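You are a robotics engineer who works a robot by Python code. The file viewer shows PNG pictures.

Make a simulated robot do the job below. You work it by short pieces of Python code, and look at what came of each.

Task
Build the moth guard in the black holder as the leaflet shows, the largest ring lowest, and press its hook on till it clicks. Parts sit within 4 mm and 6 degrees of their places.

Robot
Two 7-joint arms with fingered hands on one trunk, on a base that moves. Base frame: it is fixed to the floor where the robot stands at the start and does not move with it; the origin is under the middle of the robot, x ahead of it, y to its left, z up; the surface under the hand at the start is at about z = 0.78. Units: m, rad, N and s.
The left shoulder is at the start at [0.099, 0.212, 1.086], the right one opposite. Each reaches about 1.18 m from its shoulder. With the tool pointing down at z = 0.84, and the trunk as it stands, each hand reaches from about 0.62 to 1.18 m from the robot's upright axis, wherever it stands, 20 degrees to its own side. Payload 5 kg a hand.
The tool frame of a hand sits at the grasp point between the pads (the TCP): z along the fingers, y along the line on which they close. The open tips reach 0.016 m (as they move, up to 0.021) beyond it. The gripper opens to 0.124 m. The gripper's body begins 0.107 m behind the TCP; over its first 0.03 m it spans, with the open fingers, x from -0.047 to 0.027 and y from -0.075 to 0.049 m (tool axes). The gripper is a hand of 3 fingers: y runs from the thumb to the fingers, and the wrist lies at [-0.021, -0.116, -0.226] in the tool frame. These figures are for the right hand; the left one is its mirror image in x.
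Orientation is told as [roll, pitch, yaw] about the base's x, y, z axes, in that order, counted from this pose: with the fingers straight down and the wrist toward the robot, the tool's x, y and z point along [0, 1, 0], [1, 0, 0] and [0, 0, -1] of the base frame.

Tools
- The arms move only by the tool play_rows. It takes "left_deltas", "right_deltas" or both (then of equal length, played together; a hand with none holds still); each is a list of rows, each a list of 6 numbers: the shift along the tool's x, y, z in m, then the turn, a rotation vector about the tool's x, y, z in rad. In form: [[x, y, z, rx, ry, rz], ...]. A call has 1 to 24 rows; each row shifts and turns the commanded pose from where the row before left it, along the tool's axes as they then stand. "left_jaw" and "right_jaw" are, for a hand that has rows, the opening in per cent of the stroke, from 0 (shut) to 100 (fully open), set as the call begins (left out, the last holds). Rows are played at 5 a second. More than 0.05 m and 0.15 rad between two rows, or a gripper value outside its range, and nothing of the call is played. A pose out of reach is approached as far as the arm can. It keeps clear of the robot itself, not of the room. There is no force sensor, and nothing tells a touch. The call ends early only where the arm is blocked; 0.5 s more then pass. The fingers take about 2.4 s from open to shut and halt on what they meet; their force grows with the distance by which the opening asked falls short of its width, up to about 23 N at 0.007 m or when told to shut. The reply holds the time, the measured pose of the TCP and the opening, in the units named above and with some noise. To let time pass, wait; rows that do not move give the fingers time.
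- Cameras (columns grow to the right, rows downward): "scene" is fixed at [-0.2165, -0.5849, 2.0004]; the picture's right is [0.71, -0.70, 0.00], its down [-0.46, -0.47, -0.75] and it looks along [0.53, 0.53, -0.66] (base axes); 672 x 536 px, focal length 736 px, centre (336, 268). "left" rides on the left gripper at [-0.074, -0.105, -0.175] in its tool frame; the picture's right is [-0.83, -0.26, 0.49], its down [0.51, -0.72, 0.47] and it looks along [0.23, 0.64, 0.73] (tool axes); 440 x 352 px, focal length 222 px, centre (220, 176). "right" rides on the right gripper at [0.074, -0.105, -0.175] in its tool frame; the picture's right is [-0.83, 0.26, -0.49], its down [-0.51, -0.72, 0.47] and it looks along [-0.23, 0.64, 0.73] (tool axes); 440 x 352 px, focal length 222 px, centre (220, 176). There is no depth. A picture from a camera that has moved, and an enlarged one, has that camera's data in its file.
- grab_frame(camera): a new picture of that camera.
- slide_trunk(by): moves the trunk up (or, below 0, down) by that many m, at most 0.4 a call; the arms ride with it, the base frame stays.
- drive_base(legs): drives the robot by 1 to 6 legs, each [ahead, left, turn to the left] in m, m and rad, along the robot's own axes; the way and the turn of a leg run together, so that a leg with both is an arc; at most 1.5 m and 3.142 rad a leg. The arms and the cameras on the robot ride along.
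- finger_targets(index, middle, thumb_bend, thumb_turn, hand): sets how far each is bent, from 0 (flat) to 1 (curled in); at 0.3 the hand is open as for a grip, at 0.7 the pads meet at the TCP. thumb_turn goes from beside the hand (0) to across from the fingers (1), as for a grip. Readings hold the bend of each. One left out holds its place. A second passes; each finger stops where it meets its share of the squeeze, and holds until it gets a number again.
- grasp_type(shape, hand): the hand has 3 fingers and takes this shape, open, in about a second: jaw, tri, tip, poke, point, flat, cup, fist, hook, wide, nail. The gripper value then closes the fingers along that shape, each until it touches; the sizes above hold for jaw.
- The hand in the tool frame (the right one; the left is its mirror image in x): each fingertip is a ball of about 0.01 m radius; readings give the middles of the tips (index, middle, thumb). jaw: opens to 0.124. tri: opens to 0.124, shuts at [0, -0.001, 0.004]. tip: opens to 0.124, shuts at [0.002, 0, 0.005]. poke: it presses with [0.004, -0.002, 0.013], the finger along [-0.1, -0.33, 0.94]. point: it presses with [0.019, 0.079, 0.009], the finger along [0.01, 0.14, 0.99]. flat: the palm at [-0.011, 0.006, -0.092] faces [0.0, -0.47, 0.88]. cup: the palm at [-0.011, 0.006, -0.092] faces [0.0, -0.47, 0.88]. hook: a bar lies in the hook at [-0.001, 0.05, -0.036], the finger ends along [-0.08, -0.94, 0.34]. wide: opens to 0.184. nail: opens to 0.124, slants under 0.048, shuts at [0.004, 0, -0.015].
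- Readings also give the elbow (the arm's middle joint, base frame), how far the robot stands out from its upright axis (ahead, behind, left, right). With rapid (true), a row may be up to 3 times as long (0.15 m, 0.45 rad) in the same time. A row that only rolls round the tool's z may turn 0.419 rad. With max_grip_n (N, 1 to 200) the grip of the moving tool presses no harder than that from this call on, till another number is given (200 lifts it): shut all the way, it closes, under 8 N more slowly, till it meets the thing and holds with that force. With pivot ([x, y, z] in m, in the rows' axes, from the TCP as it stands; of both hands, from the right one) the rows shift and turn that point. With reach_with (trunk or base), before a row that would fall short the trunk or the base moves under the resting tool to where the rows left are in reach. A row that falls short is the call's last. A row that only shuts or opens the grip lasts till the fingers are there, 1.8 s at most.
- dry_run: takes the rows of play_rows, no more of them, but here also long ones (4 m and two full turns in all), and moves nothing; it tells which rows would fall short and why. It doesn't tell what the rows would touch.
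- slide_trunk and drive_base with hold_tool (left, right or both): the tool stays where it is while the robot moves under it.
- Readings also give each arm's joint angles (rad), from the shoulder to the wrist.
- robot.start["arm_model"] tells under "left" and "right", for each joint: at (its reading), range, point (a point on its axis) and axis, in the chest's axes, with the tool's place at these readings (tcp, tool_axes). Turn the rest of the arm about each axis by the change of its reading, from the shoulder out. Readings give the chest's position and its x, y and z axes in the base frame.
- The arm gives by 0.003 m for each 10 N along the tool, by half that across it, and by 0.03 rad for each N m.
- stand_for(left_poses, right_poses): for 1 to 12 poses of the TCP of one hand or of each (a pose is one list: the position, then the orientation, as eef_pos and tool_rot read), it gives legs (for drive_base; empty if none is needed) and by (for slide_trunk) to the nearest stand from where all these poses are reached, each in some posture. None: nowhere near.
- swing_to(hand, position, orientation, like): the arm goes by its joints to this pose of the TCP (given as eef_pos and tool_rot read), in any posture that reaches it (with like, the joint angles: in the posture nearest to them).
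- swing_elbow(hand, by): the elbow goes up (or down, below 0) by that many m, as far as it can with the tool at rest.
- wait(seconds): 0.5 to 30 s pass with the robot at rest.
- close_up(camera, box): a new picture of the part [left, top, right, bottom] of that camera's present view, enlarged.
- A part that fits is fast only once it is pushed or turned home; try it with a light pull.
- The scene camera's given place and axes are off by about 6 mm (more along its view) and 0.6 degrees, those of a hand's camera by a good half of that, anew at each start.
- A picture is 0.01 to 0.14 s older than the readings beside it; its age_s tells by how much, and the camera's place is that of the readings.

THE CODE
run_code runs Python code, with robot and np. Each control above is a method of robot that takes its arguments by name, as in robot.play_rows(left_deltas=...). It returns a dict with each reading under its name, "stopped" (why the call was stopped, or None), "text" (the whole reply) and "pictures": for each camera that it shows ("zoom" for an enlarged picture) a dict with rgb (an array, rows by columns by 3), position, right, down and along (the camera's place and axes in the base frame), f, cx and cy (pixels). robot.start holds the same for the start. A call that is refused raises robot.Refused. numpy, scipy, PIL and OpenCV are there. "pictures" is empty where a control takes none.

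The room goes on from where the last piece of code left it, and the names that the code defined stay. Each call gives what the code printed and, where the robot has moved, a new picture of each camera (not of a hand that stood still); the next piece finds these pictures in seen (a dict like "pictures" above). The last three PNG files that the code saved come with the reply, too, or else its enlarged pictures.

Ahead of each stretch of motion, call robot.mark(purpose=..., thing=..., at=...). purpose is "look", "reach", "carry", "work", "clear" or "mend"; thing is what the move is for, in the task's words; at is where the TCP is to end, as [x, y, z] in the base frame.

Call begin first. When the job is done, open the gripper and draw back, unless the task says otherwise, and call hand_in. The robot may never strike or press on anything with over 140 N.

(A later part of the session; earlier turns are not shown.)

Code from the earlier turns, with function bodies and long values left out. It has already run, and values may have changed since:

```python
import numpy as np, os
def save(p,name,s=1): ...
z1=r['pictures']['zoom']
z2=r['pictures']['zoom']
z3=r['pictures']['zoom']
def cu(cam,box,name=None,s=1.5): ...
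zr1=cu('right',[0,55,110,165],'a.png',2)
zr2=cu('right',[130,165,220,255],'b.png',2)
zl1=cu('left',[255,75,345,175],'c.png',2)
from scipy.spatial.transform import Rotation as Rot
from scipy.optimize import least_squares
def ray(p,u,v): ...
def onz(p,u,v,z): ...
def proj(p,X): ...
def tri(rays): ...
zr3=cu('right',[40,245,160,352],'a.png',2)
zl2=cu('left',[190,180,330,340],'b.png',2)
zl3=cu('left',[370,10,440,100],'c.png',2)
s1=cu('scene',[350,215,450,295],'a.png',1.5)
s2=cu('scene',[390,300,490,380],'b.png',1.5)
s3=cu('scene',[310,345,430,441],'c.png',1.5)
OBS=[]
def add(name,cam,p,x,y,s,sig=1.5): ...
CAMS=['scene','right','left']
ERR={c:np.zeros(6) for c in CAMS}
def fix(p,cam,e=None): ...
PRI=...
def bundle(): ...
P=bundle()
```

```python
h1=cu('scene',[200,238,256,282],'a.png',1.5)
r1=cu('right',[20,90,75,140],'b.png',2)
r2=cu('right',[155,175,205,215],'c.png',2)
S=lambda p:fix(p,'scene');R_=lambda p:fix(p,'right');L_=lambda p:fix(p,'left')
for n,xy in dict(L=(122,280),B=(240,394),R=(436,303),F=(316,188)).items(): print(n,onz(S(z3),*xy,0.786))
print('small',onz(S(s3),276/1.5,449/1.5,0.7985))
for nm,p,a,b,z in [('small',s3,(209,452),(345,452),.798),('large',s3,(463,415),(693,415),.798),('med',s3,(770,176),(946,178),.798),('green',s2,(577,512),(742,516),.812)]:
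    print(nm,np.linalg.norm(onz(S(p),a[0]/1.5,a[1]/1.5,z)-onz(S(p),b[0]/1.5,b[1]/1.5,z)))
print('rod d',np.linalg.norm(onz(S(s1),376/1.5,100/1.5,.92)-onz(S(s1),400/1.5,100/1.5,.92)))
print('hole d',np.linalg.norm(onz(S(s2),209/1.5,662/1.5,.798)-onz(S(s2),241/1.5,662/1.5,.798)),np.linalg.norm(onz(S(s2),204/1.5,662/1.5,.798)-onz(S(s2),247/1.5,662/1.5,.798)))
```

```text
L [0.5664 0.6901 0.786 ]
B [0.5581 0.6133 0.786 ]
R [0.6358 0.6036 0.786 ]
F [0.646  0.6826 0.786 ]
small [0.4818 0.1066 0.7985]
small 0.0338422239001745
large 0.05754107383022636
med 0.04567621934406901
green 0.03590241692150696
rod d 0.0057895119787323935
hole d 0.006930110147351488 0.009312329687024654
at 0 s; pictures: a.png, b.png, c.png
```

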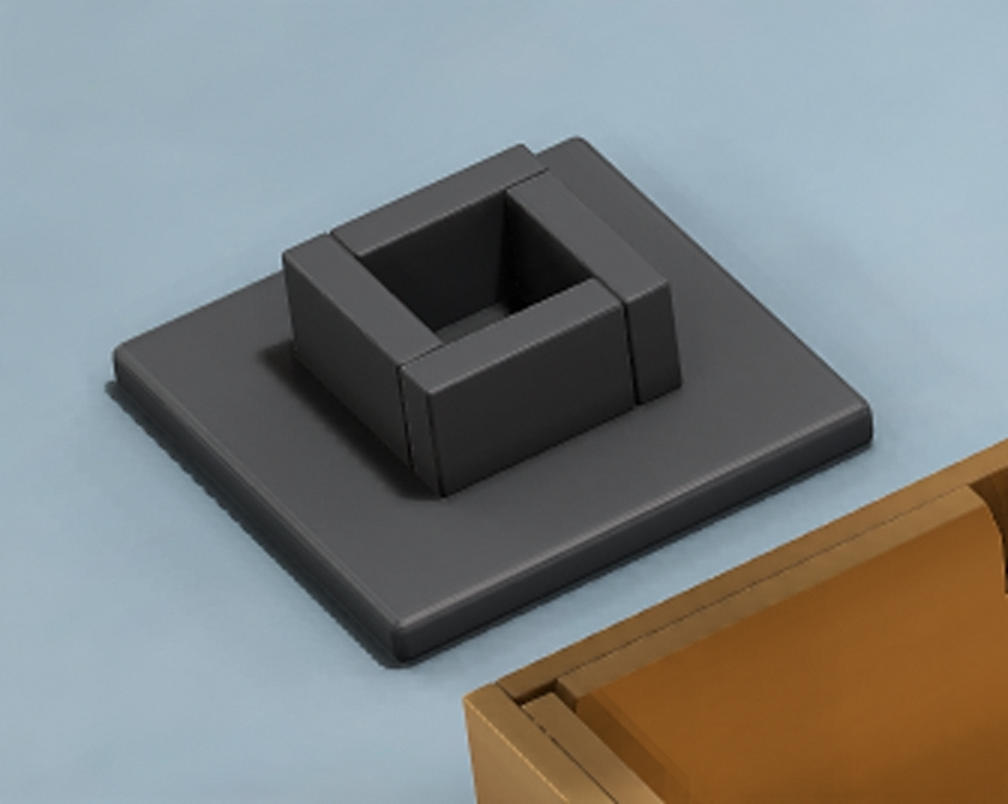

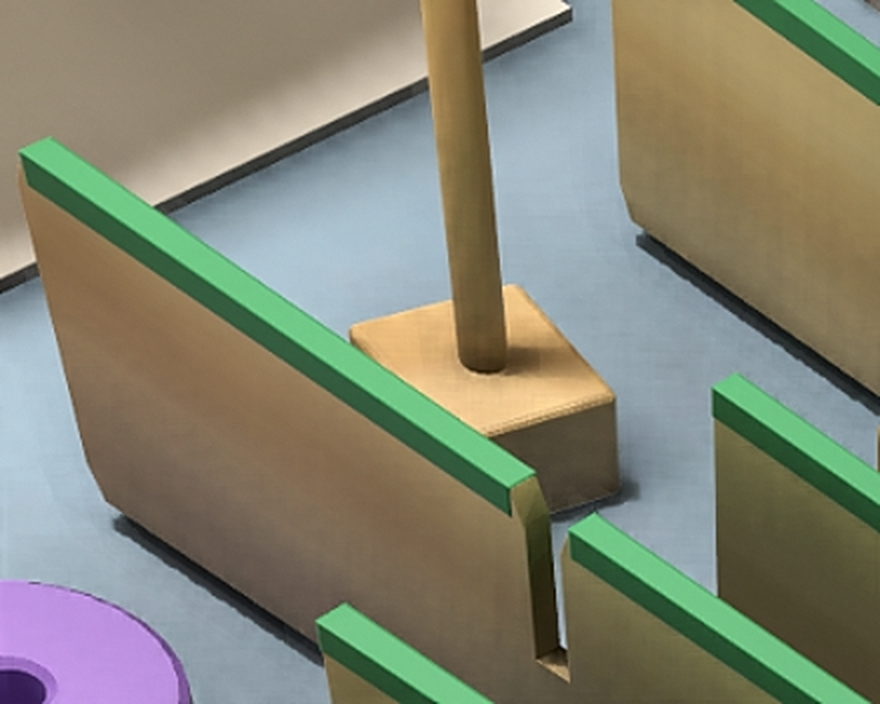

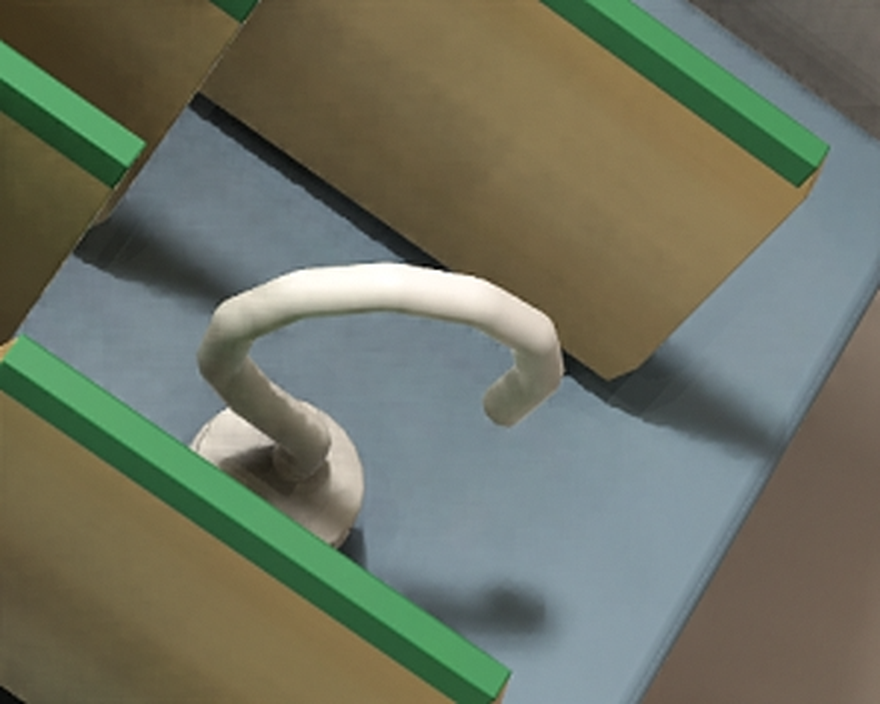

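```python
def height(p,base,u,v):
    o,d=ray(p,u,v); X,_=tri([(o,d),(np.array(base),np.array([0,0,1.]))]); return X[2],_
p=S(h1)
for b,t in [((445,497),(430,393)),((682,384),(668,281)),((295,353),(283,254))]:
    B=onz(p,b[0]/1.5,b[1]/1.5,0.786); print(B,height(p,B,t[0]/1.5,t[1]/1.5))
zt=0.806
inn=np.array([onz(p,x/1.5,y/1.5,zt) for x,y in [(360,257),(507,190),(594,277),(445,344)]]); print(inn,inn.mean(0),np.linalg.norm(inn-np.roll(inn,1,0),axis=1))
out=np.array([onz(p,x/1.5,y/1.5,zt) for x,y in [(283,254),(522,144),(668,281),(430,393)]]); print(out,out.mean(0),np.linalg.norm(out-np.roll(out,1,0),axis=1))
d=out-np.roll(out,1,0); print(np.degrees(np.arctan2(d[:,1],d[:,0])))
print('floor',height(p,inn[1],505/1.5,300/1.5))
B=onz(p,398/1.5,628/1.5,0.786);print('plate bottom',height(p,B,402/1.5,662/1.5))
# rod foot
p=R_(r1)
print('foot top',height(p,P['rodtop'],484/2,360/2))
zf=height(p,P['rodtop'],484/2,360/2)[0]
c=np.array([onz(p,x/2,y/2,zf) for x,y in [(348,328),(518,283),(617,396)]]);print(c,np.diff(c,axis=0),np.linalg.norm(np.diff(c,axis=0),axis=1),np.degrees(np.arctan2(np.diff(c,axis=0)[:,1],np.diff(c,axis=0)[:,0])))
print('foot bottom',height(p,c[2],619/2,495/2))
# heights of parts
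p=S(s3)
for nm,t,b in [('large',(578,506),(578,541)),('small',(276,505),(276,541)),('med',(857,243),(857,278))]:
    B=onz(p,t[0]/1.5,t[1]/1.5,.7975); print(nm,height(p,B,b[0]/1.5,b[1]/1.5))
p=S(s2);B=onz(p,659/1.5,574/1.5,.8113);print('green',height(p,B,653/1.5,660/1.5))
# hook
print('hook cap',tri([ray(R_(r2),300/2,462/2),ray(S(s2),862/1.5,328/1.5)]))
```

```text
[0.5813 0.6322 0.786 ] (np.float64(0.8052881278568957), [0.0001, 0.0001])
[0.6209 0.628  0.786 ] (np.float64(0.8051691819782295), [0.0001, 0.0001])
[0.5858 0.6727 0.786 ] (np.float64(0.8043585519167259), [0.0001, 0.0001])
[[0.5923 0.6626 0.806 ]
 [0.6166 0.6597 0.806 ]
 [0.6132 0.6355 0.806 ]
 [0.5889 0.6386 0.806 ]] [0.6027 0.6491 0.806 ] [0.0242 0.0245 0.0245 0.0245]
[[0.5849 0.6708 0.806 ]
 [0.6247 0.6665 0.806 ]
 [0.6201 0.6274 0.806 ]
 [0.5807 0.6316 0.806 ]] [0.6026 0.6491 0.806 ] [0.0395 0.04   0.0394 0.0396]
[ 83.8245  -6.2601 -96.7152 173.8569]
floor (np.float64(0.7858888799831221), [0.0011, 0.0011])
plate bottom (np.float64(0.7796823024062274), [0.0, 0.0])
foot top (np.float64(0.8051049466371768), [0.0001, 0.0001])
[[0.8603 0.3506 0.8051]
 [0.8822 0.342  0.8051]
 [0.8734 0.3205 0.8051]] [[ 0.0219 -0.0085  0.    ]
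 [-0.0088 -0.0215  0.    ]] [0.0235 0.0232] [ -21.3499 -112.1943]
foot bottom (np.float64(0.7815269096232639), [0.0002, 0.0002])
large (np.float64(0.783903291660548), [0.0002, 0.0002])
small (np.float64(0.783458739173943), [0.0, 0.0])
med (np.float64(0.7840222828392517), [0.0004, 0.0004])
green (np.float64(0.7839246456359211), [0.0007, 0.0007])
hook cap (array([0.8308, 0.0275, 0.8005]), [0.0004, 0.0004])
at 0 s; pictures: none, as the robot has not moved
```

```python
f1=cu('scene',[185,115,325,227],'a.png',1.6)
f2=cu('right',[180,95,380,335],'b.png',2.4)
f3=cu('left',[60,105,270,335],'c.png',2.4)
```

```text
at 0 s; pictures: a.png, b.png, c.png
```

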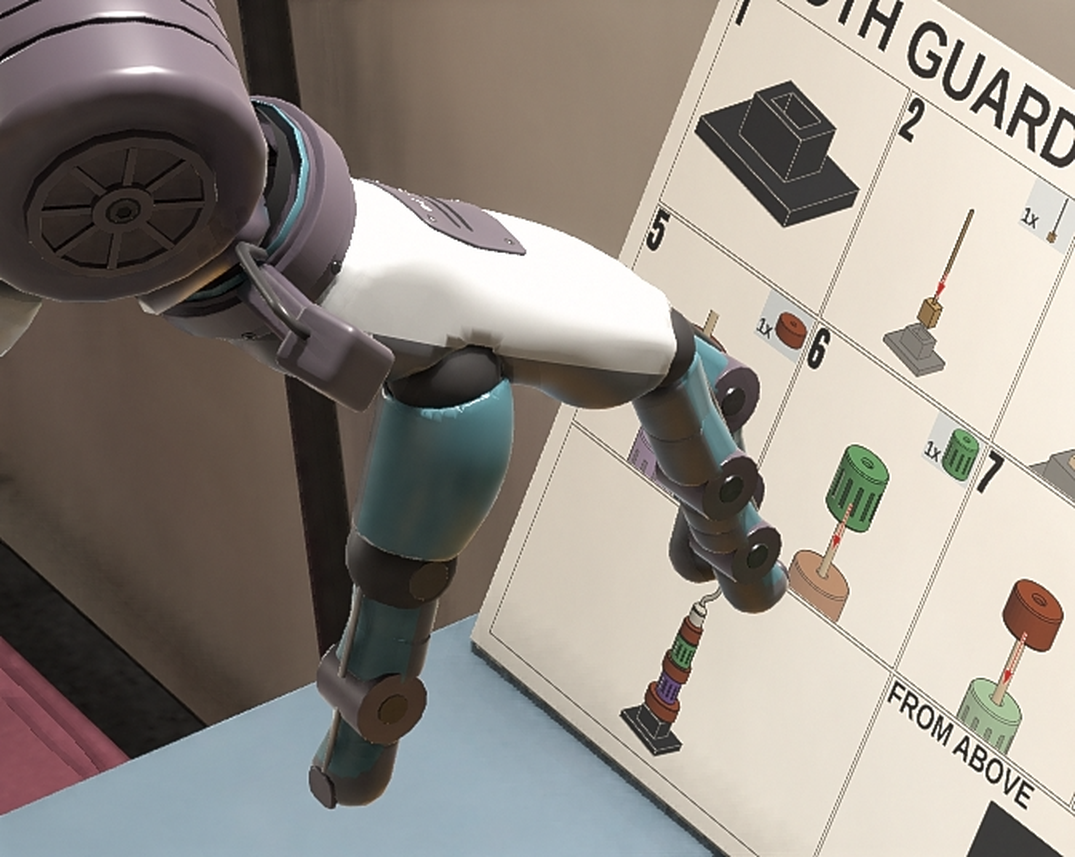

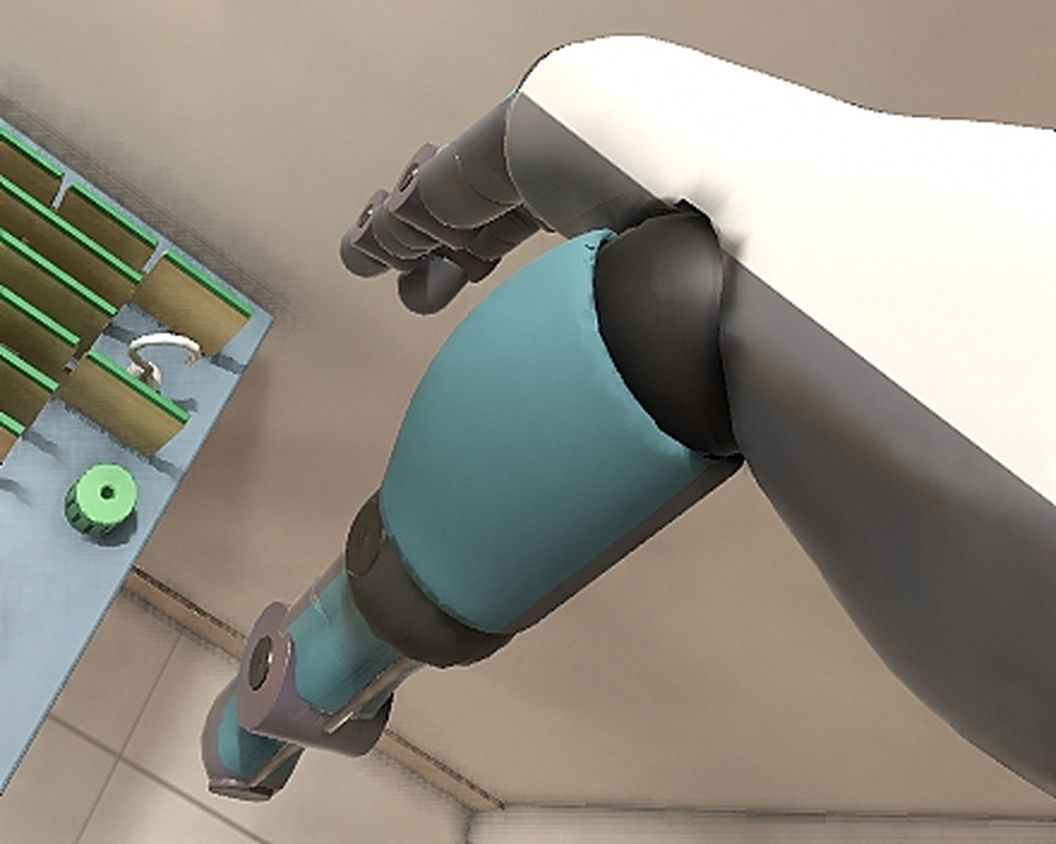

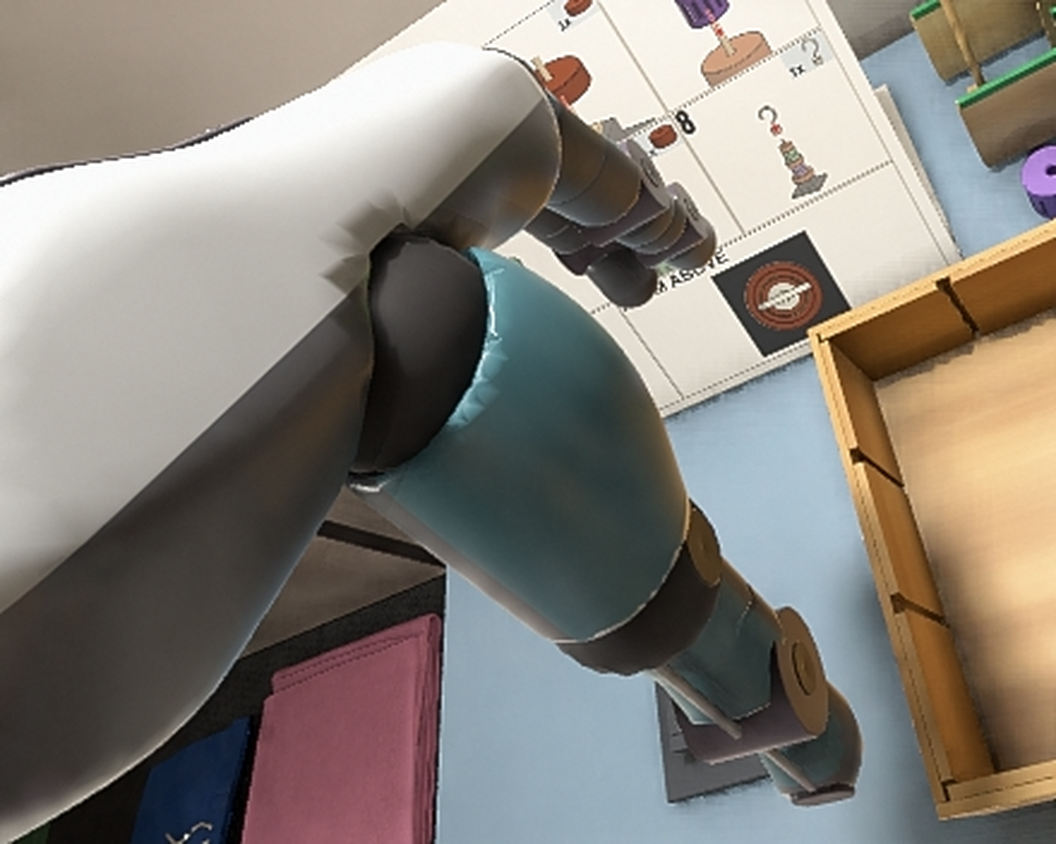

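```python
R0=np.array([[0,1,0],[1,0,0],[0,0,-1.]]).T
def Rtool(rpy): return Rot.from_euler('xyz',rpy).as_matrix()@R0
def rpy_of(R): return Rot.from_matrix(R@R0.T).as_euler('xyz')
st=robot.start
TL=np.array([0.5865,0.4890,1.0558])
for n,a,b in [('PIP',(730,489),(646,165)),('DIP',(757,555),(690,210)),('itip',(752,583),(688,240)),('tMCP',(430,580),(705,555)),('tIP',(392,710),(803,668)),('ttip',(352,775),(812,752)),('tCMC',(450,385),(440,340)),('iMCP',(655,350),(515,130))]:
    X,e=tri([ray(S(f1),a[0]/1.6,a[1]/1.6),ray(L_(f3),b[0]/2.4,b[1]/2.4)]); print(n,R0.T@(X-TL),e)
# leaflet
pl=st['pictures']['left'];ps=st['pictures']['scene']
print('top right',tri([ray(S(z1),797/1.5,342/1.5),ray(L_(pl),219.5,53.5)]))
print('bottom left',onz(S(z1),176/1.5,489/1.5,0.784))
print('bottom right',onz(S(z2),217/1.5,252/1.5,0.784))
print('bottom mid',onz(S(z1),400/1.5,672/1.5,0.784))
print('drawer',[onz(S(z2),x/1.5,y/1.5,0.857) for x,y in [(146,620),(446,447),(81,145)]])
print('table',[onz(S(ps),x,y,0.782) for x,y in [(150,236),(352,448),(511,345)]],onz(R_(zr2),696/2,158/2,0.782))
print('floor things',[onz(S(ps),x,y,0.0) for x,y in [(50,500),(90,290),(205,200),(80,470)]])
# hook
for nm,xy in dict(back=(222,355),top=(390,285),front=(542,360),end=(500,408)).items():
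    print(nm,[onz(R_(r2),xy[0]/2,xy[1]/2,z) for z in (0.83,0.845,0.865)])
print('hook back',tri([ray(R_(r2),222/2,355/2),ray(S(s2),790/1.5,205/1.5)]))
def sf(**k):
    r=robot.stand_for(**k); return r['text']
D=np.radians
poses=[[0.867,0.336,0.92,0,0,D(-22)],[0.603,0.649,0.95,0,0,D(-6)],[0.783,0.334,0.81,0,0,D(30)],[0.544,0.062,0.805,0,0,D(-20)],[0.482,0.107,0.805,0,0,D(-7)],[0.744,0.019,0.81,0,0,D(-70)],[0.831,0.028,0.87,0,0,D(-7)]]
print(sf(left_poses=poses))
print(sf(right_poses=poses[3:5]+[[0.603,0.649,0.95,0,0,D(60)],[0.744,0.019,0.81,0,0,D(100)]],left_poses=poses[:3]))
```

```text
PIP [-0.0224  0.0597 -0.0427] [0.001, 0.001]
DIP [-0.0184  0.0709 -0.0108] [0.0004, 0.0004]
itip [-0.0084  0.0768  0.0064] [0.0, 0.0]
tMCP [-0.0201 -0.0502 -0.0617] [0.0024, 0.0024]
tIP [-0.0145 -0.0627 -0.0218] [0.0015, 0.0015]
ttip [-0.0019 -0.0713  0.0026] [0.0026, 0.0026]
tCMC [-0.0115 -0.0278 -0.1111] [0.0004, 0.0004]
iMCP [-0.0114  0.0441 -0.0879] [0.0022, 0.0022]
top right (array([0.9086, 0.3898, 1.0441]), [0.0005, 0.0005])
bottom left [0.8066 0.8197 0.784 ]
bottom right [0.7842 0.4135 0.784 ]
bottom mid [0.7818 0.5797 0.784 ]
drawer [array([0.4713, 0.1567, 0.857 ]), array([0.695 , 0.1288, 0.857 ]), array([0.7376, 0.4989, 0.857 ])]
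table [array([0.5167, 0.8742, 0.782 ]), array([0.4162, 0.0151, 0.782 ]), array([ 0.8719, -0.0434,  0.782 ])] [ 0.9397 -0.0431  0.782 ]
floor things [array([0.0292, 0.9189, 0.    ]), array([0.6141, 1.6817, 0.    ]), array([1.3236, 1.8582, 0.    ]), array([0.1495, 0.9501, 0.    ])]
back [array([0.8225, 0.0457, 0.83  ]), array([0.8138, 0.047 , 0.845 ]), array([0.8021, 0.0489, 0.865 ])]
top [array([0.8434, 0.031 , 0.83  ]), array([0.834 , 0.0329, 0.845 ]), array([0.8213, 0.0354, 0.865 ])]
front [array([0.8449, 0.0089, 0.83  ]), array([0.8354, 0.0116, 0.845 ]), array([0.8227, 0.0151, 0.865 ])]
end [array([0.8355, 0.0112, 0.83  ]), array([0.8263, 0.0138, 0.845 ]), array([0.8141, 0.0172, 0.865 ])]
hook back (array([0.8211, 0.0458, 0.833 ]), [0.0003, 0.0003])
legs: []
by: 0.2
legs: [[0.075, 0.15, 0.0]]
by: 0.2
at 0 s; pictures: scene
```

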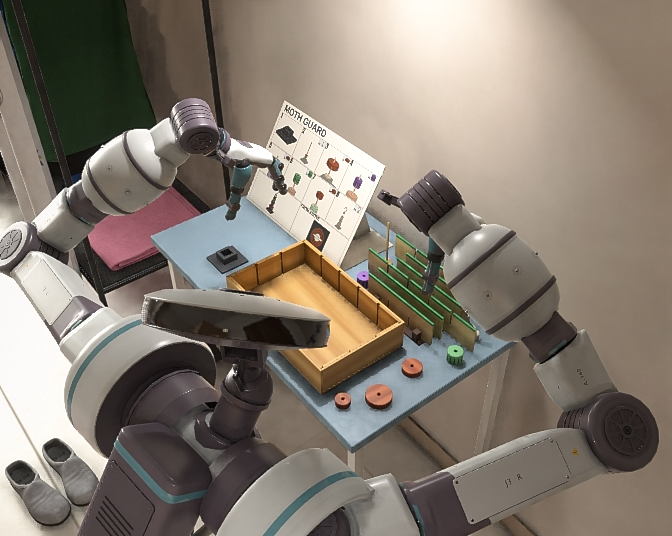

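```python
AM=st['arm_model']
def fk(hand,q,chest):
    m=AM[hand]; Rm=np.eye(3); t=np.zeros(3); pts=[];axs=[]
    for i in range(7):
        a=np.array(m['axis'][i]);a=a/np.linalg.norm(a);p=np.array(m['point'][i])
        pts.append(Rm@p+t);axs.append(Rm@a)
        Ri=Rot.from_rotvec(a*(q[i]-m['at'][i])).as_matrix()
        t=Rm@(p-Ri@p)+t; Rm=Rm@Ri
    cp,cR=chest
    return cR@(Rm@np.array(m['tcp'])+t)+cp, cR@Rm@np.array(m['tool_axes']).T, np.array(pts)@cR.T+cp, np.array(axs)@cR.T
def chest_of(r): return np.array(r['chest position']),np.array(r['chest axes']).T
def ik(hand,pos,R,q0,chest,n=100):
    lo,hi=np.array(AM[hand]['range']).T; q=np.array(q0,float)
    for k in range(n):
        p,Rc,pts,axs=fk(hand,q,chest)
        e=np.r_[pos-p,0.3*Rot.from_matrix(R@Rc.T).as_rotvec()]
        if np.linalg.norm(e)<2e-4: break
        J=np.r_[np.cross(axs,p-pts).T,0.3*axs.T]
        free=np.ones(7,bool)
        for _ in range(3):
            Jf=J*free; dq=Jf.T@np.linalg.solve(Jf@Jf.T+1e-3*np.eye(6),e)
            bad=((q<=lo+.031)&(dq<0))|((q>=hi-.031)&(dq>0))
            if not (bad&free).any(): break
            free&=~bad
        dq*=min(1,0.15/np.abs(dq).max()); q=np.clip(q+dq,lo+.03,hi-.03)
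    return q,np.linalg.norm(e)
ch0=chest_of(st)
print(fk('left',st['left_joint angles'],ch0)[:3])
cands={'rod':[0.867,0.336,0.92,0,0,D(-22)],'holder':[0.603,0.649,0.98,0,0,D(-6)],'purple':[0.783,0.334,0.81,0,0,D(75)],'large':[0.544,0.062,0.805,0,0,D(-30)],'med':[0.654,0.065,0.805,0,0,D(-30)],'small':[0.482,0.107,0.805,0,0,D(-7)],'smallup':[0.482,0.107,0.9,0,0,D(-7)],'green':[0.744,0.019,0.81,0,0,D(-70)],'hook':[0.831,0.028,0.87,0,0,D(-152)],'hook2':[0.831,0.028,0.87,0,0,D(28)]}
for n,c in cands.items():
    q,e=ik('left',np.array(c[:3]),Rtool(c[3:]),st['left_joint angles'],ch0,300)
    print(n,q.round(2),round(e,4),fk('left',q,ch0)[2][3],'|',sf(left_poses=[c]).replace('\n',' '))
for z in (zr1,zr2,zr3,r1,r2,f2,zl1,zl2,zl3,f3): print(z['position'],z['along'])
for uv in [(236,318),(145,305),(328,335)]: 
    o,d=ray(S(ps),*uv); print([o+d*(y-o[1])/d[1] for y in (-0.13,0,0.13)])
```

```text
(array([0.5865, 0.4884, 1.0557]), array([[-0.0003,  1.    , -0.0017],
       [ 1.    ,  0.0003,  0.0017],
       [ 0.0016, -0.0017, -1.    ]]), array([[0.0988, 0.1273, 1.0864],
       [0.0988, 0.2111, 1.0864],
       [0.1037, 0.3531, 1.0663],
       [0.1452, 0.6862, 1.0388],
       [0.2608, 0.651 , 1.1203],
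       [0.4711, 0.5094, 1.2814],
       [0.5041, 0.5095, 1.2374]]))
rod [-0.25  2.3   0.65  1.59  1.96 -0.59  0.12] 0.0001 [0.3742 0.5546 1.2771] | legs: [] by: 0.0
holder [ 0.74  1.18  0.56  1.81  1.31 -1.64 -0.05] 0.0001 [0.1472 0.6606 0.9257] | legs: [] by: 0.0
purple [-0.36  2.54  0.61  1.78  1.44 -1.35  2.35] 0.0 [0.4538 0.4667 1.2836] | legs: [] by: 0.0
large [ 1.33  0.74 -0.79  2.48  0.76 -1.64  0.73] 0.0 [0.3566 0.516  0.8203] | legs: [] by: 0.0
med [-0.35  2.48  0.73  2.22  0.89 -0.64  1.39] 0.0001 [0.441  0.4848 1.2818] | legs: [] by: 0.0
small [ 1.52  0.79 -0.99  2.48  0.8  -1.83  1.2 ] 0.0669 [0.389  0.5309 0.8774] | legs: [[-0.075, 0.0, 0.0]] by: 0.0
smallup [ 0.04  2.53  0.7   2.48  1.33 -0.87  1.66] 0.0656 [0.3476 0.4675 1.4066] | legs: [[-0.075, 0.0, 0.0]] by: 0.0
green [-0.57  2.53  0.96  1.79  2.04 -0.51 -0.36] 0.0001 [0.4864 0.4636 1.2137] | legs: [] by: 0.0
hook [-0.97  2.54  1.66  1.39  2.14 -1.57 -1.79] 0.108 [0.5123 0.4542 1.0757] | legs: [[0.15, -0.075, 0.0]] by: 0.0
hook2 [-0.88  2.54  1.5   1.82  0.97 -1.54  1.74] 0.0501 [0.5118 0.4542 1.1106] | legs: [] by: 0.1
[0.571  0.0843 1.2652] [ 0.6418 -0.2338 -0.7304]
[0.571  0.0843 1.2652] [ 0.6418 -0.2338 -0.7304]
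[0.571  0.0843 1.2652] [ 0.6418 -0.2338 -0.7304]
[0.571  0.0843 1.2652] [ 0.6418 -0.2338 -0.7304]
[0.571  0.0843 1.2652] [ 0.6418 -0.2338 -0.7304]
[0.571  0.0843 1.2652] [ 0.6418 -0.2338 -0.7304]
[0.4831 0.4136 1.2315] [ 0.6403  0.2314 -0.7324]
[0.4831 0.4136 1.2315] [ 0.6403  0.2314 -0.7324]
[0.4831 0.4136 1.2315] [ 0.6403  0.2314 -0.7324]
[0.4831 0.4136 1.2315] [ 0.6403  0.2314 -0.7324]
[array([ 0.0873, -0.13  ,  1.4729]), array([0.1739, 0.    , 1.322 ]), array([0.2604, 0.13  , 1.1711])]
[array([-0.0063, -0.13  ,  1.5541]), array([0.0536, 0.    , 1.4263]), array([0.1136, 0.13  , 1.2984])]
[array([ 0.2175, -0.13  ,  1.3534]), array([0.3409, 0.    , 1.1686]), array([0.4643, 0.13  , 0.9838])]
at 0 s; pictures: scene
```

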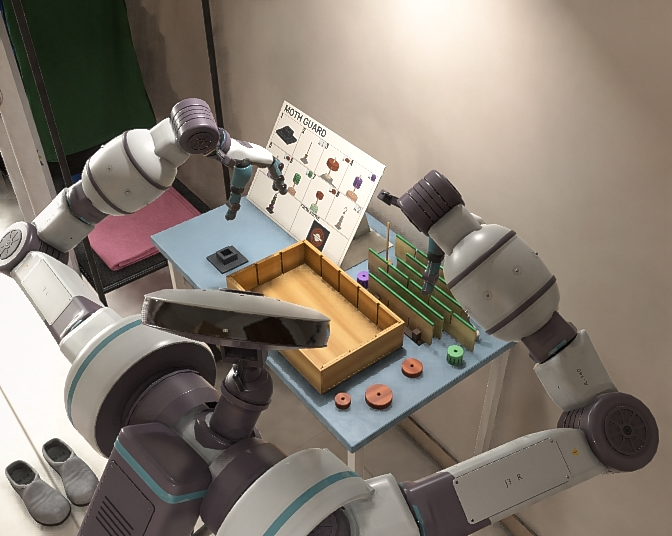

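```python
from scipy.interpolate import PchipInterpolator, CubicSpline
from scipy.spatial.transform import Slerp
def Rz(a): return Rot.from_euler('z',a,degrees=True).as_matrix()
def TR(yaw,lean=0,pitch=0): # lean about tool y, pitch about tool x (deg)
    return Rz(yaw)@R0@Rot.from_euler('y',lean,degrees=True).as_matrix()@Rot.from_euler('x',pitch,degrees=True).as_matrix()
CMD={'left':[np.array([0.586,0.489,1.0557]),R0.copy()],'right':[np.array([0.6755,0.0107,1.0906]),R0.copy()]}
LAST=[st]
def plan(hand,wps,step=0.04,rstep=0.12,start=None,nmin=2,ease=True):
    p0,Ra=start if start is not None else CMD[hand]
    Ps=np.array([p0]+[w[0] for w in wps],float);Rs=[Ra]+[w[1] for w in wps]
    d=[max(np.linalg.norm(Ps[i+1]-Ps[i])/step,Rot.from_matrix(Rs[i].T@Rs[i+1]).magnitude()/rstep,1e-3) for i in range(len(wps))]
    t=np.r_[0,np.cumsum(d)]
    fp=PchipInterpolator(t,Ps) if len(wps)>1 else (lambda s: Ps[0]+np.outer(s/t[-1],Ps[1]-Ps[0]))
    fr=Slerp(t,Rot.from_matrix(Rs))
    n=max(nmin,int(np.ceil(t[-1]))+(2 if ease and t[-1]>1.5 else 0))
    while True:
        w=np.ones(n)
        if ease and n>=4: w[0]=w[-1]=.35;w[1]=w[-2]=.75
        s=np.minimum(np.cumsum(w)/w.sum()*t[-1],t[-1])
        poses=list(zip(fp(s),fr(s).as_matrix()))
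        rows=torows(poses,(p0,Ra))
        a=np.array(rows)
        if np.linalg.norm(a[:,:3],axis=1).max()<0.0495 and np.linalg.norm(a[:,3:],axis=1).max()<0.149: return poses
        n+=1
def torows(poses,start):
    p,R=start;rows=[]
    for q,Q in poses:
        rows.append([float(x) for x in np.r_[R.T@(q-p),Rot.from_matrix(R.T@Q).as_rotvec()]]);p,R=q,Q
    return rows
def rep(r,hand='left'):
    print('t',r['clock'],'stop',r['stopped'],'pos',r[hand+'_eef_pos'],'cmd',CMD[hand][0],'rot err',Rot.from_matrix(CMD[hand][1].T@Rtool(r[hand+'_tool_rot'])).as_rotvec(),'w',r[hand+'_gripper_width'])
    print(' tips',r[hand+'_fingertips'],'bend',r[hand+'_bend'],'\n q',r[hand+'_joint angles'],'elbow',r[hand+'_elbow'],'chest',r['chest position'])
def play(hand,poses,jaw=None,**k):
    for i in range(0,len(poses),24):
        ps_=poses[i:i+24]
        a={hand+'_deltas':torows(ps_,CMD[hand])}
        if jaw is not None: a[hand+'_jaw']=jaw
        r=robot.play_rows(**a,**k); CMD[hand]=[np.array(ps_[-1][0]),np.array(ps_[-1][1])]; LAST.append(r)
        if r['stopped']: print(r['text']); break
    rep(r,hand); return r
def dry(hand,poses): print(robot.dry_run(**{hand+'_deltas':torows(poses[:24],CMD[hand])})['text'])
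# --- obstacle model (oriented boxes)
BOX={}
def wall(n,a,b,th,z0=0.78,z1=0.859):
    a=np.array(a[:2]);b=np.array(b[:2]);u=(b-a)/np.linalg.norm(b-a)
    BOX[n]=(np.r_[(a+b)/2,(z0+z1)/2],np.array([[u[0],u[1],0],[-u[1],u[0],0],[0,0,1]]),np.array([np.linalg.norm(b-a)/2,th/2,(z1-z0)/2]))
for i in range(1,7): wall('d%d'%i,P['d%dl'%i],P['d%dr'%i],0.0045)
dc=np.array([[0.5121,0.5271],[0.7386,0.4996],[0.695,0.1288],[0.469,0.1562]]);dci=dc+(dc.mean(0)-dc)/np.linalg.norm(dc.mean(0)-dc,axis=1)[:,None]*0.007
for i in range(4): wall('dr%d'%i,dci[i],dci[(i+1)%4],0.012)
a,b,c=np.array([0.760,0.406,0.784]),np.array([0.9086,0.3898,1.044]),np.array([0.8066,0.8197,0.784])
u=(b-a)/np.linalg.norm(b-a);v=(c-a);v-=u*(v@u);Lv=np.linalg.norm(v);v/=Lv
BOX['leaflet']=((b+c)/2,np.array([u,v,np.cross(u,v)]),np.array([np.linalg.norm(b-a)/2,Lv/2,0.003]))
def sdbox(X,B):
    q=np.abs((X-B[0])@B[1].T)-B[2]; return np.linalg.norm(np.maximum(q,0),axis=-1)+np.minimum(q.max(-1),0)
def caps(a,b,ra,rb,n=6): return [np.r_[np.array(a)*(1-s)+np.array(b)*s,ra*(1-s)+rb*s] for s in np.linspace(0,1,n)]
def handmodel(w,hand='left'):
    h=w/2+0.010; Sx=[]
    for x0,x1 in ((-0.011,-0.0085),(0.017,0.016)):
        m=np.array([0.044,-0.088]);ang=np.arcsin((h-0.044)/0.098)-np.arctan2(0.0276,0.092)
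        c_,s_=np.cos(ang),np.sin(ang);rot=lambda v:m+np.array([c_*v[0]+s_*v[1],-s_*v[0]+c_*v[1]])
        pip,dip,tip=rot((0.0157,0.046)),rot((0.027,0.078)),rot((0.0276,0.094))
        Sx+=caps([x0,*m],[x0,*pip],.014,.013)+caps([x0,*pip],[x1,*dip],.013,.0115)+caps([x1,*dip],[x1,*tip],.0115,.0105,3)
    m=np.array([-0.028,-0.111]);ang=np.arcsin((0.028-h)/0.121)+np.arctan2(0.044,0.114)
    c_,s_=np.cos(ang),np.sin(ang);rot=lambda v:m+np.array([c_*v[0]+s_*v[1],-s_*v[0]+c_*v[1]])
    mc,ip,tip=rot((-0.022,0.049)),rot((-0.035,0.089)),rot((-0.044,0.114))
    Sx+=caps([0,*m],[0,*mc],.023,.017)+caps([0,*mc],[0,*ip],.015,.014)+caps([0,*ip],[0,*tip],.014,.011,4)
    for x in (-0.008,0.022): Sx+=caps([x,0.035,-0.097],[x,-0.055,-0.145],.02,.025)
    Sx+=caps([0.02,-0.075,-0.165],[0.021,-0.116,-0.226],.05,.07)
    Sx+=caps([-0.074,-0.105,-0.175],[-0.06,-0.12,-0.2],.025,.02,3)
    Sx=np.array(Sx)
    if hand=='right': Sx[:,0]*=-1
    return Sx
def clear(poses,w,hand='left',k=3,extra=None):
    M=handmodel(w,hand); out={}
    if extra is not None: M=np.r_[M,extra]
    for i,(p,R) in enumerate(poses):
        X=M[:,:3]@R.T+p
        for n,B in BOX.items():
            d=sdbox(X,B)-M[:,3];j=d.argmin()
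            if n not in out or d[j]<out[n][0]: out[n]=(round(float(d[j]),4),i,M[j,:3].round(3).tolist())
    return sorted(out.items(),key=lambda t:t[1][0])[:k]
def armpath(hand,poses,r=None):
    r=r or LAST[-1]; q=np.array(r[hand+'_joint angles']);ch=chest_of(r)
    for p,R in poses:
        q,e=ik(hand,p,R,q,ch)
    return q.round(2),round(e,4),fk(hand,q,ch)[2][3]
for yaw in (-22,-40,-57):
  for lean in (-12,0,12):
    R=TR(yaw,lean); print(yaw,lean,(R[:,2]).round(2),clear([(np.array([0.867,0.336,0.912])-R@[-0.003,0,0.005],R)],0.03,k=1))
```

```text
-22 -12 [-0.08 -0.19 -0.98] [('leaflet', (-0.0095, 0, [0.022, -0.001, -0.116]))]
-22 0 [ 0.  0. -1.] [('leaflet', (0.0159, 0, [0.022, -0.001, -0.116]))]
-22 12 [ 0.08  0.19 -0.98] [('leaflet', (0.0377, 0, [0.0, -0.026, -0.007]))]
-40 -12 [-0.13 -0.16 -0.98] [('leaflet', (-0.0102, 0, [0.022, -0.019, -0.126]))]
-40 0 [ 0.  0. -1.] [('leaflet', (0.0163, 0, [0.022, -0.019, -0.126]))]
-40 12 [ 0.13  0.16 -0.98] [('leaflet', (0.0305, 0, [0.0, -0.026, -0.015]))]
-57 -12 [-0.17 -0.11 -0.98] [('leaflet', (-0.0124, 0, [0.022, -0.019, -0.126]))]
-57 0 [ 0.  0. -1.] [('leaflet', (0.0115, 0, [0.022, -0.019, -0.126]))]
-57 12 [ 0.17  0.11 -0.98] [('leaflet', (0.0249, 0, [0.0, -0.027, -0.024]))]
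at 0 s; pictures: none, as the robot has not moved
```

```python
Rrod=TR(-55,8)
pre=np.array([0.867,0.336,0.958])-Rrod@[-0.003,0,0.005]
poses=plan('left',[(np.array([0.76,0.36,1.02]),TR(-35,5)),(pre,Rrod)],step=0.035)
print(len(poses),clear(poses,0.08),clear(poses,0.04),armpath('left',poses)); dry('left',poses)
robot.mark(purpose='reach',thing='rod with the square foot',at=[0.867,0.336,0.912])
r=robot.grasp_type(shape='tip',hand='left'); LAST.append(r); rep(r)
```

```text
12 [('leaflet', (0.0092, 11, [0.0, -0.05, 0.009])), ('d5', (0.084, 11, [-0.008, 0.049, 0.01])), ('d6', (0.0845, 11, [-0.008, 0.049, 0.01]))] [('leaflet', (0.0217, 11, [0.0, -0.03, 0.002])), ('d3', (0.085, 11, [0.0, -0.03, 0.011])), ('d5', (0.0873, 11, [-0.008, 0.029, 0.009]))] (array([-0.34,  2.25,  0.85,  1.46,  2.29, -0.8 , -0.76]), np.float64(0.0001), array([0.3778, 0.5655, 1.2501]))
every row is in reach
left fingertips at the last pose, as now bent (base frame): [[0.904, 0.274, 0.958], [0.924, 0.289, 0.961], [0.829, 0.396, 0.961]]
t 0.9 stop None pos [0.5857, 0.4901, 1.0555] cmd [0.586  0.489  1.0557] rot err [-0.001  0.001 -0.001] w 0.1193
 tips [[0.0008, 0.067, 0.0038], [0.0136, -0.0033, -0.0514], [0.0, -0.0723, 0.0029]] bend [0.32, 0.9, 0.3, 0.97] 
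 q [0.869, 1.424, 0.34, 2.115, 1.419, -1.58, 0.49] elbow [0.1435, 0.6849, 1.0397] chest [0.0827, -0.0006, 1.0982]
at 1 s; pictures: scene, left
```

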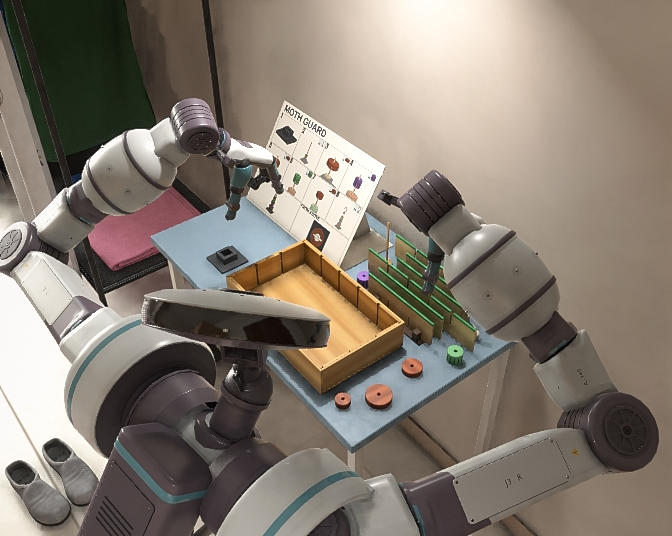

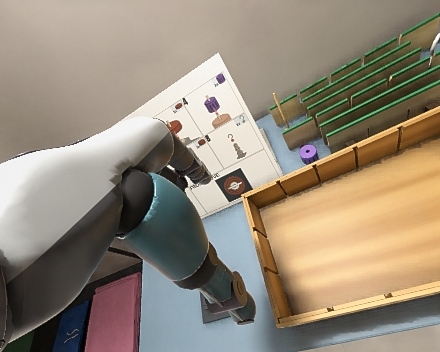

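```python
pre=np.array([0.867,0.336,0.958])-Rrod@[-0.001,0,0.005]
poses=plan('left',[(np.array([0.76,0.35,1.02]),TR(-35,5)),(pre,Rrod)],step=0.035)
r=play('left',poses,jaw=25)
la=cu('left',[150,150,290,290],'a.png',2.2)
ra=cu('right',[0,20,130,170],'b.png',2.2)
sa=cu('scene',[335,185,435,295],'c.png',1.5)
```

```text
t 4.0 stop None pos [0.8685, 0.3362, 0.9627] cmd [0.8672 0.3362 0.9631] rot err [-0.0025 -0.0006  0.0038] w 0.0293
 tips [[-0.0007, 0.025, 0.0054], [0.0126, -0.0049, -0.0568], [0.0005, -0.0263, 0.0042]] bend [0.59, 0.93, 0.6, 1.0] 
 q [-0.347, 2.246, 0.874, 1.457, 2.271, -0.812, -0.752] elbow [0.379, 0.568, 1.2476] chest [0.0826, -0.0005, 1.0982]
at 4 s; pictures: scene, left, a.png, b.png, c.png
```

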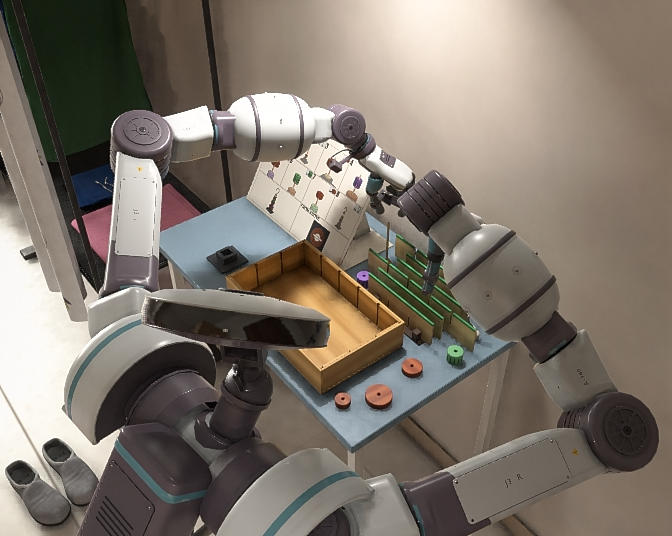

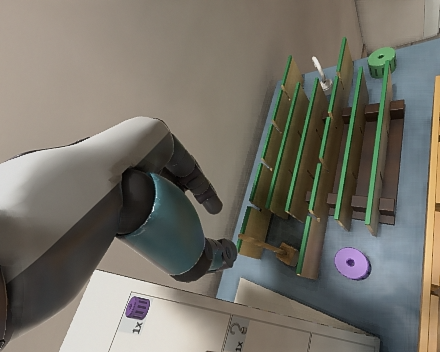

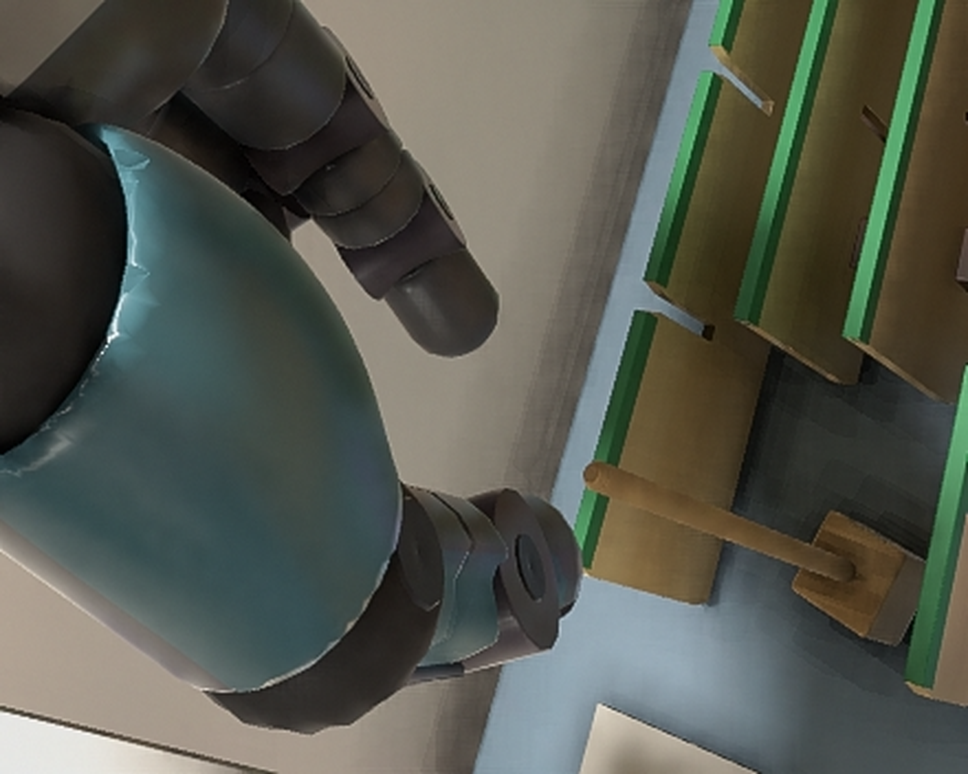

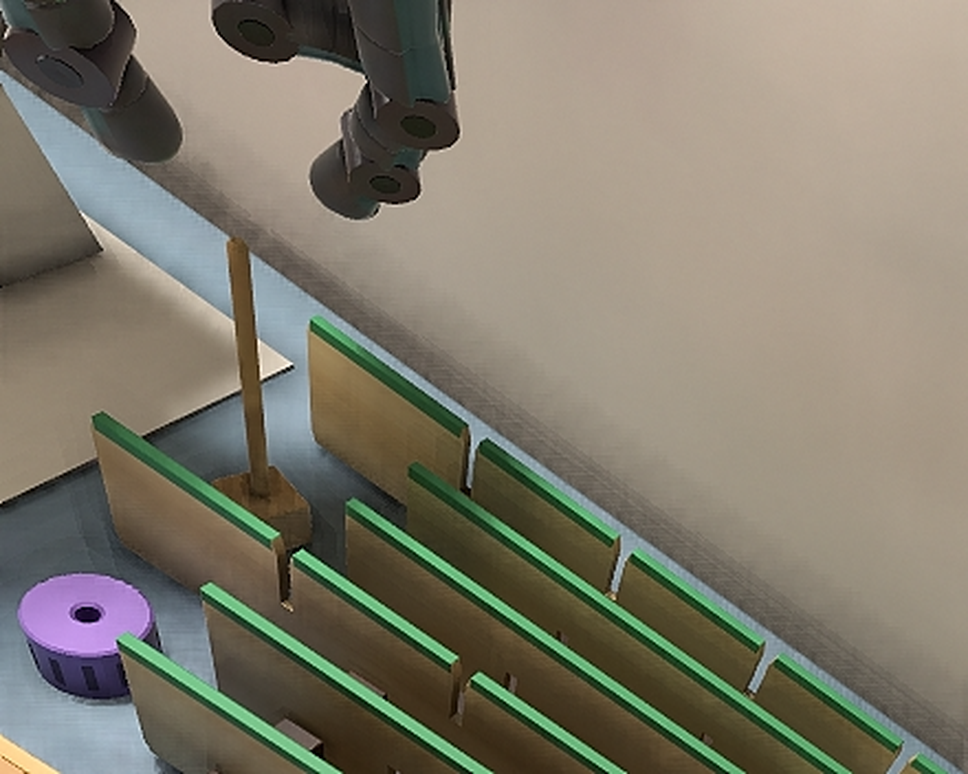

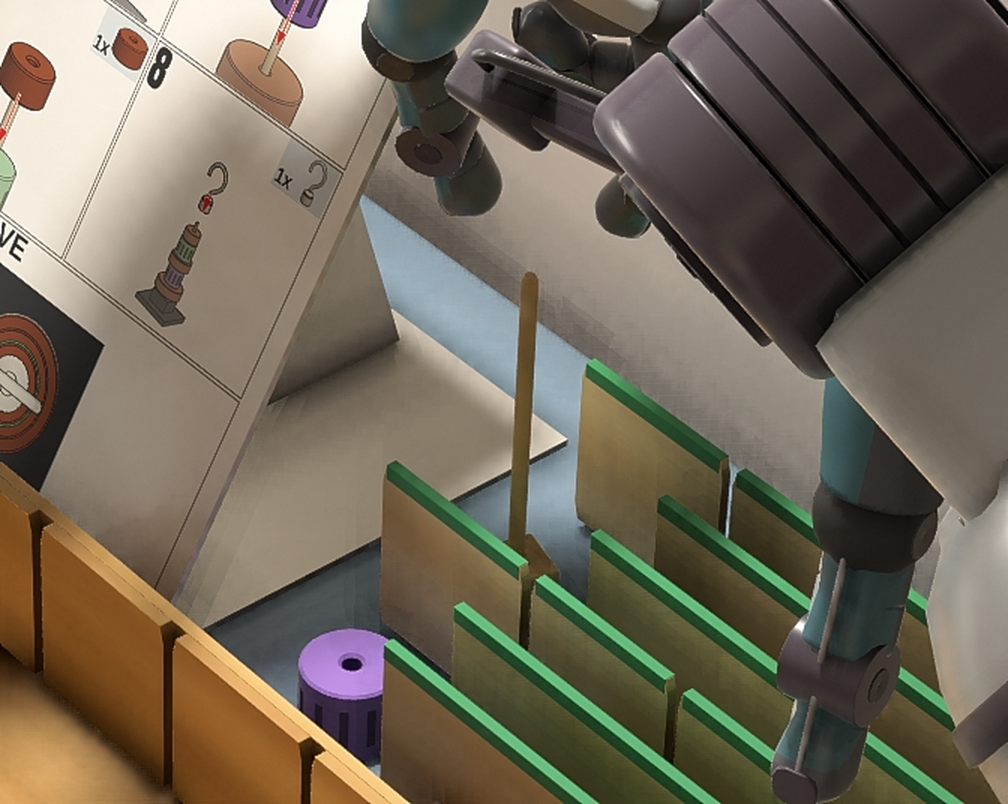

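```python
lb=cu('left',[270,195,390,291],'a.png',2.2)
lc=cu('left',[280,25,410,129],'b.png',2.2)
ld=cu('left',[225,215,305,285],'c.png',2.2)
r=robot.grab_frame(camera='left'); print(r['text']); print(r['pictures']['left']['position'],la['position'],lb['position'])
for n in ['rodtop','d6l','d5l','d4l','stand']: print(n,proj(L_(la),P[n])*2.2)
```

```text
taken
[0.7294 0.3665 1.1265] [0.7294 0.3665 1.1265] [0.7294 0.3665 1.1265]
rodtop [588.7772 460.3609]
d6l [568.0809 554.2014]
d5l [736.7778 309.1688]
d4l [846.4159 325.5315]
stand [595.0325 695.7427]
at 4 s; pictures: a.png, b.png, c.png
```

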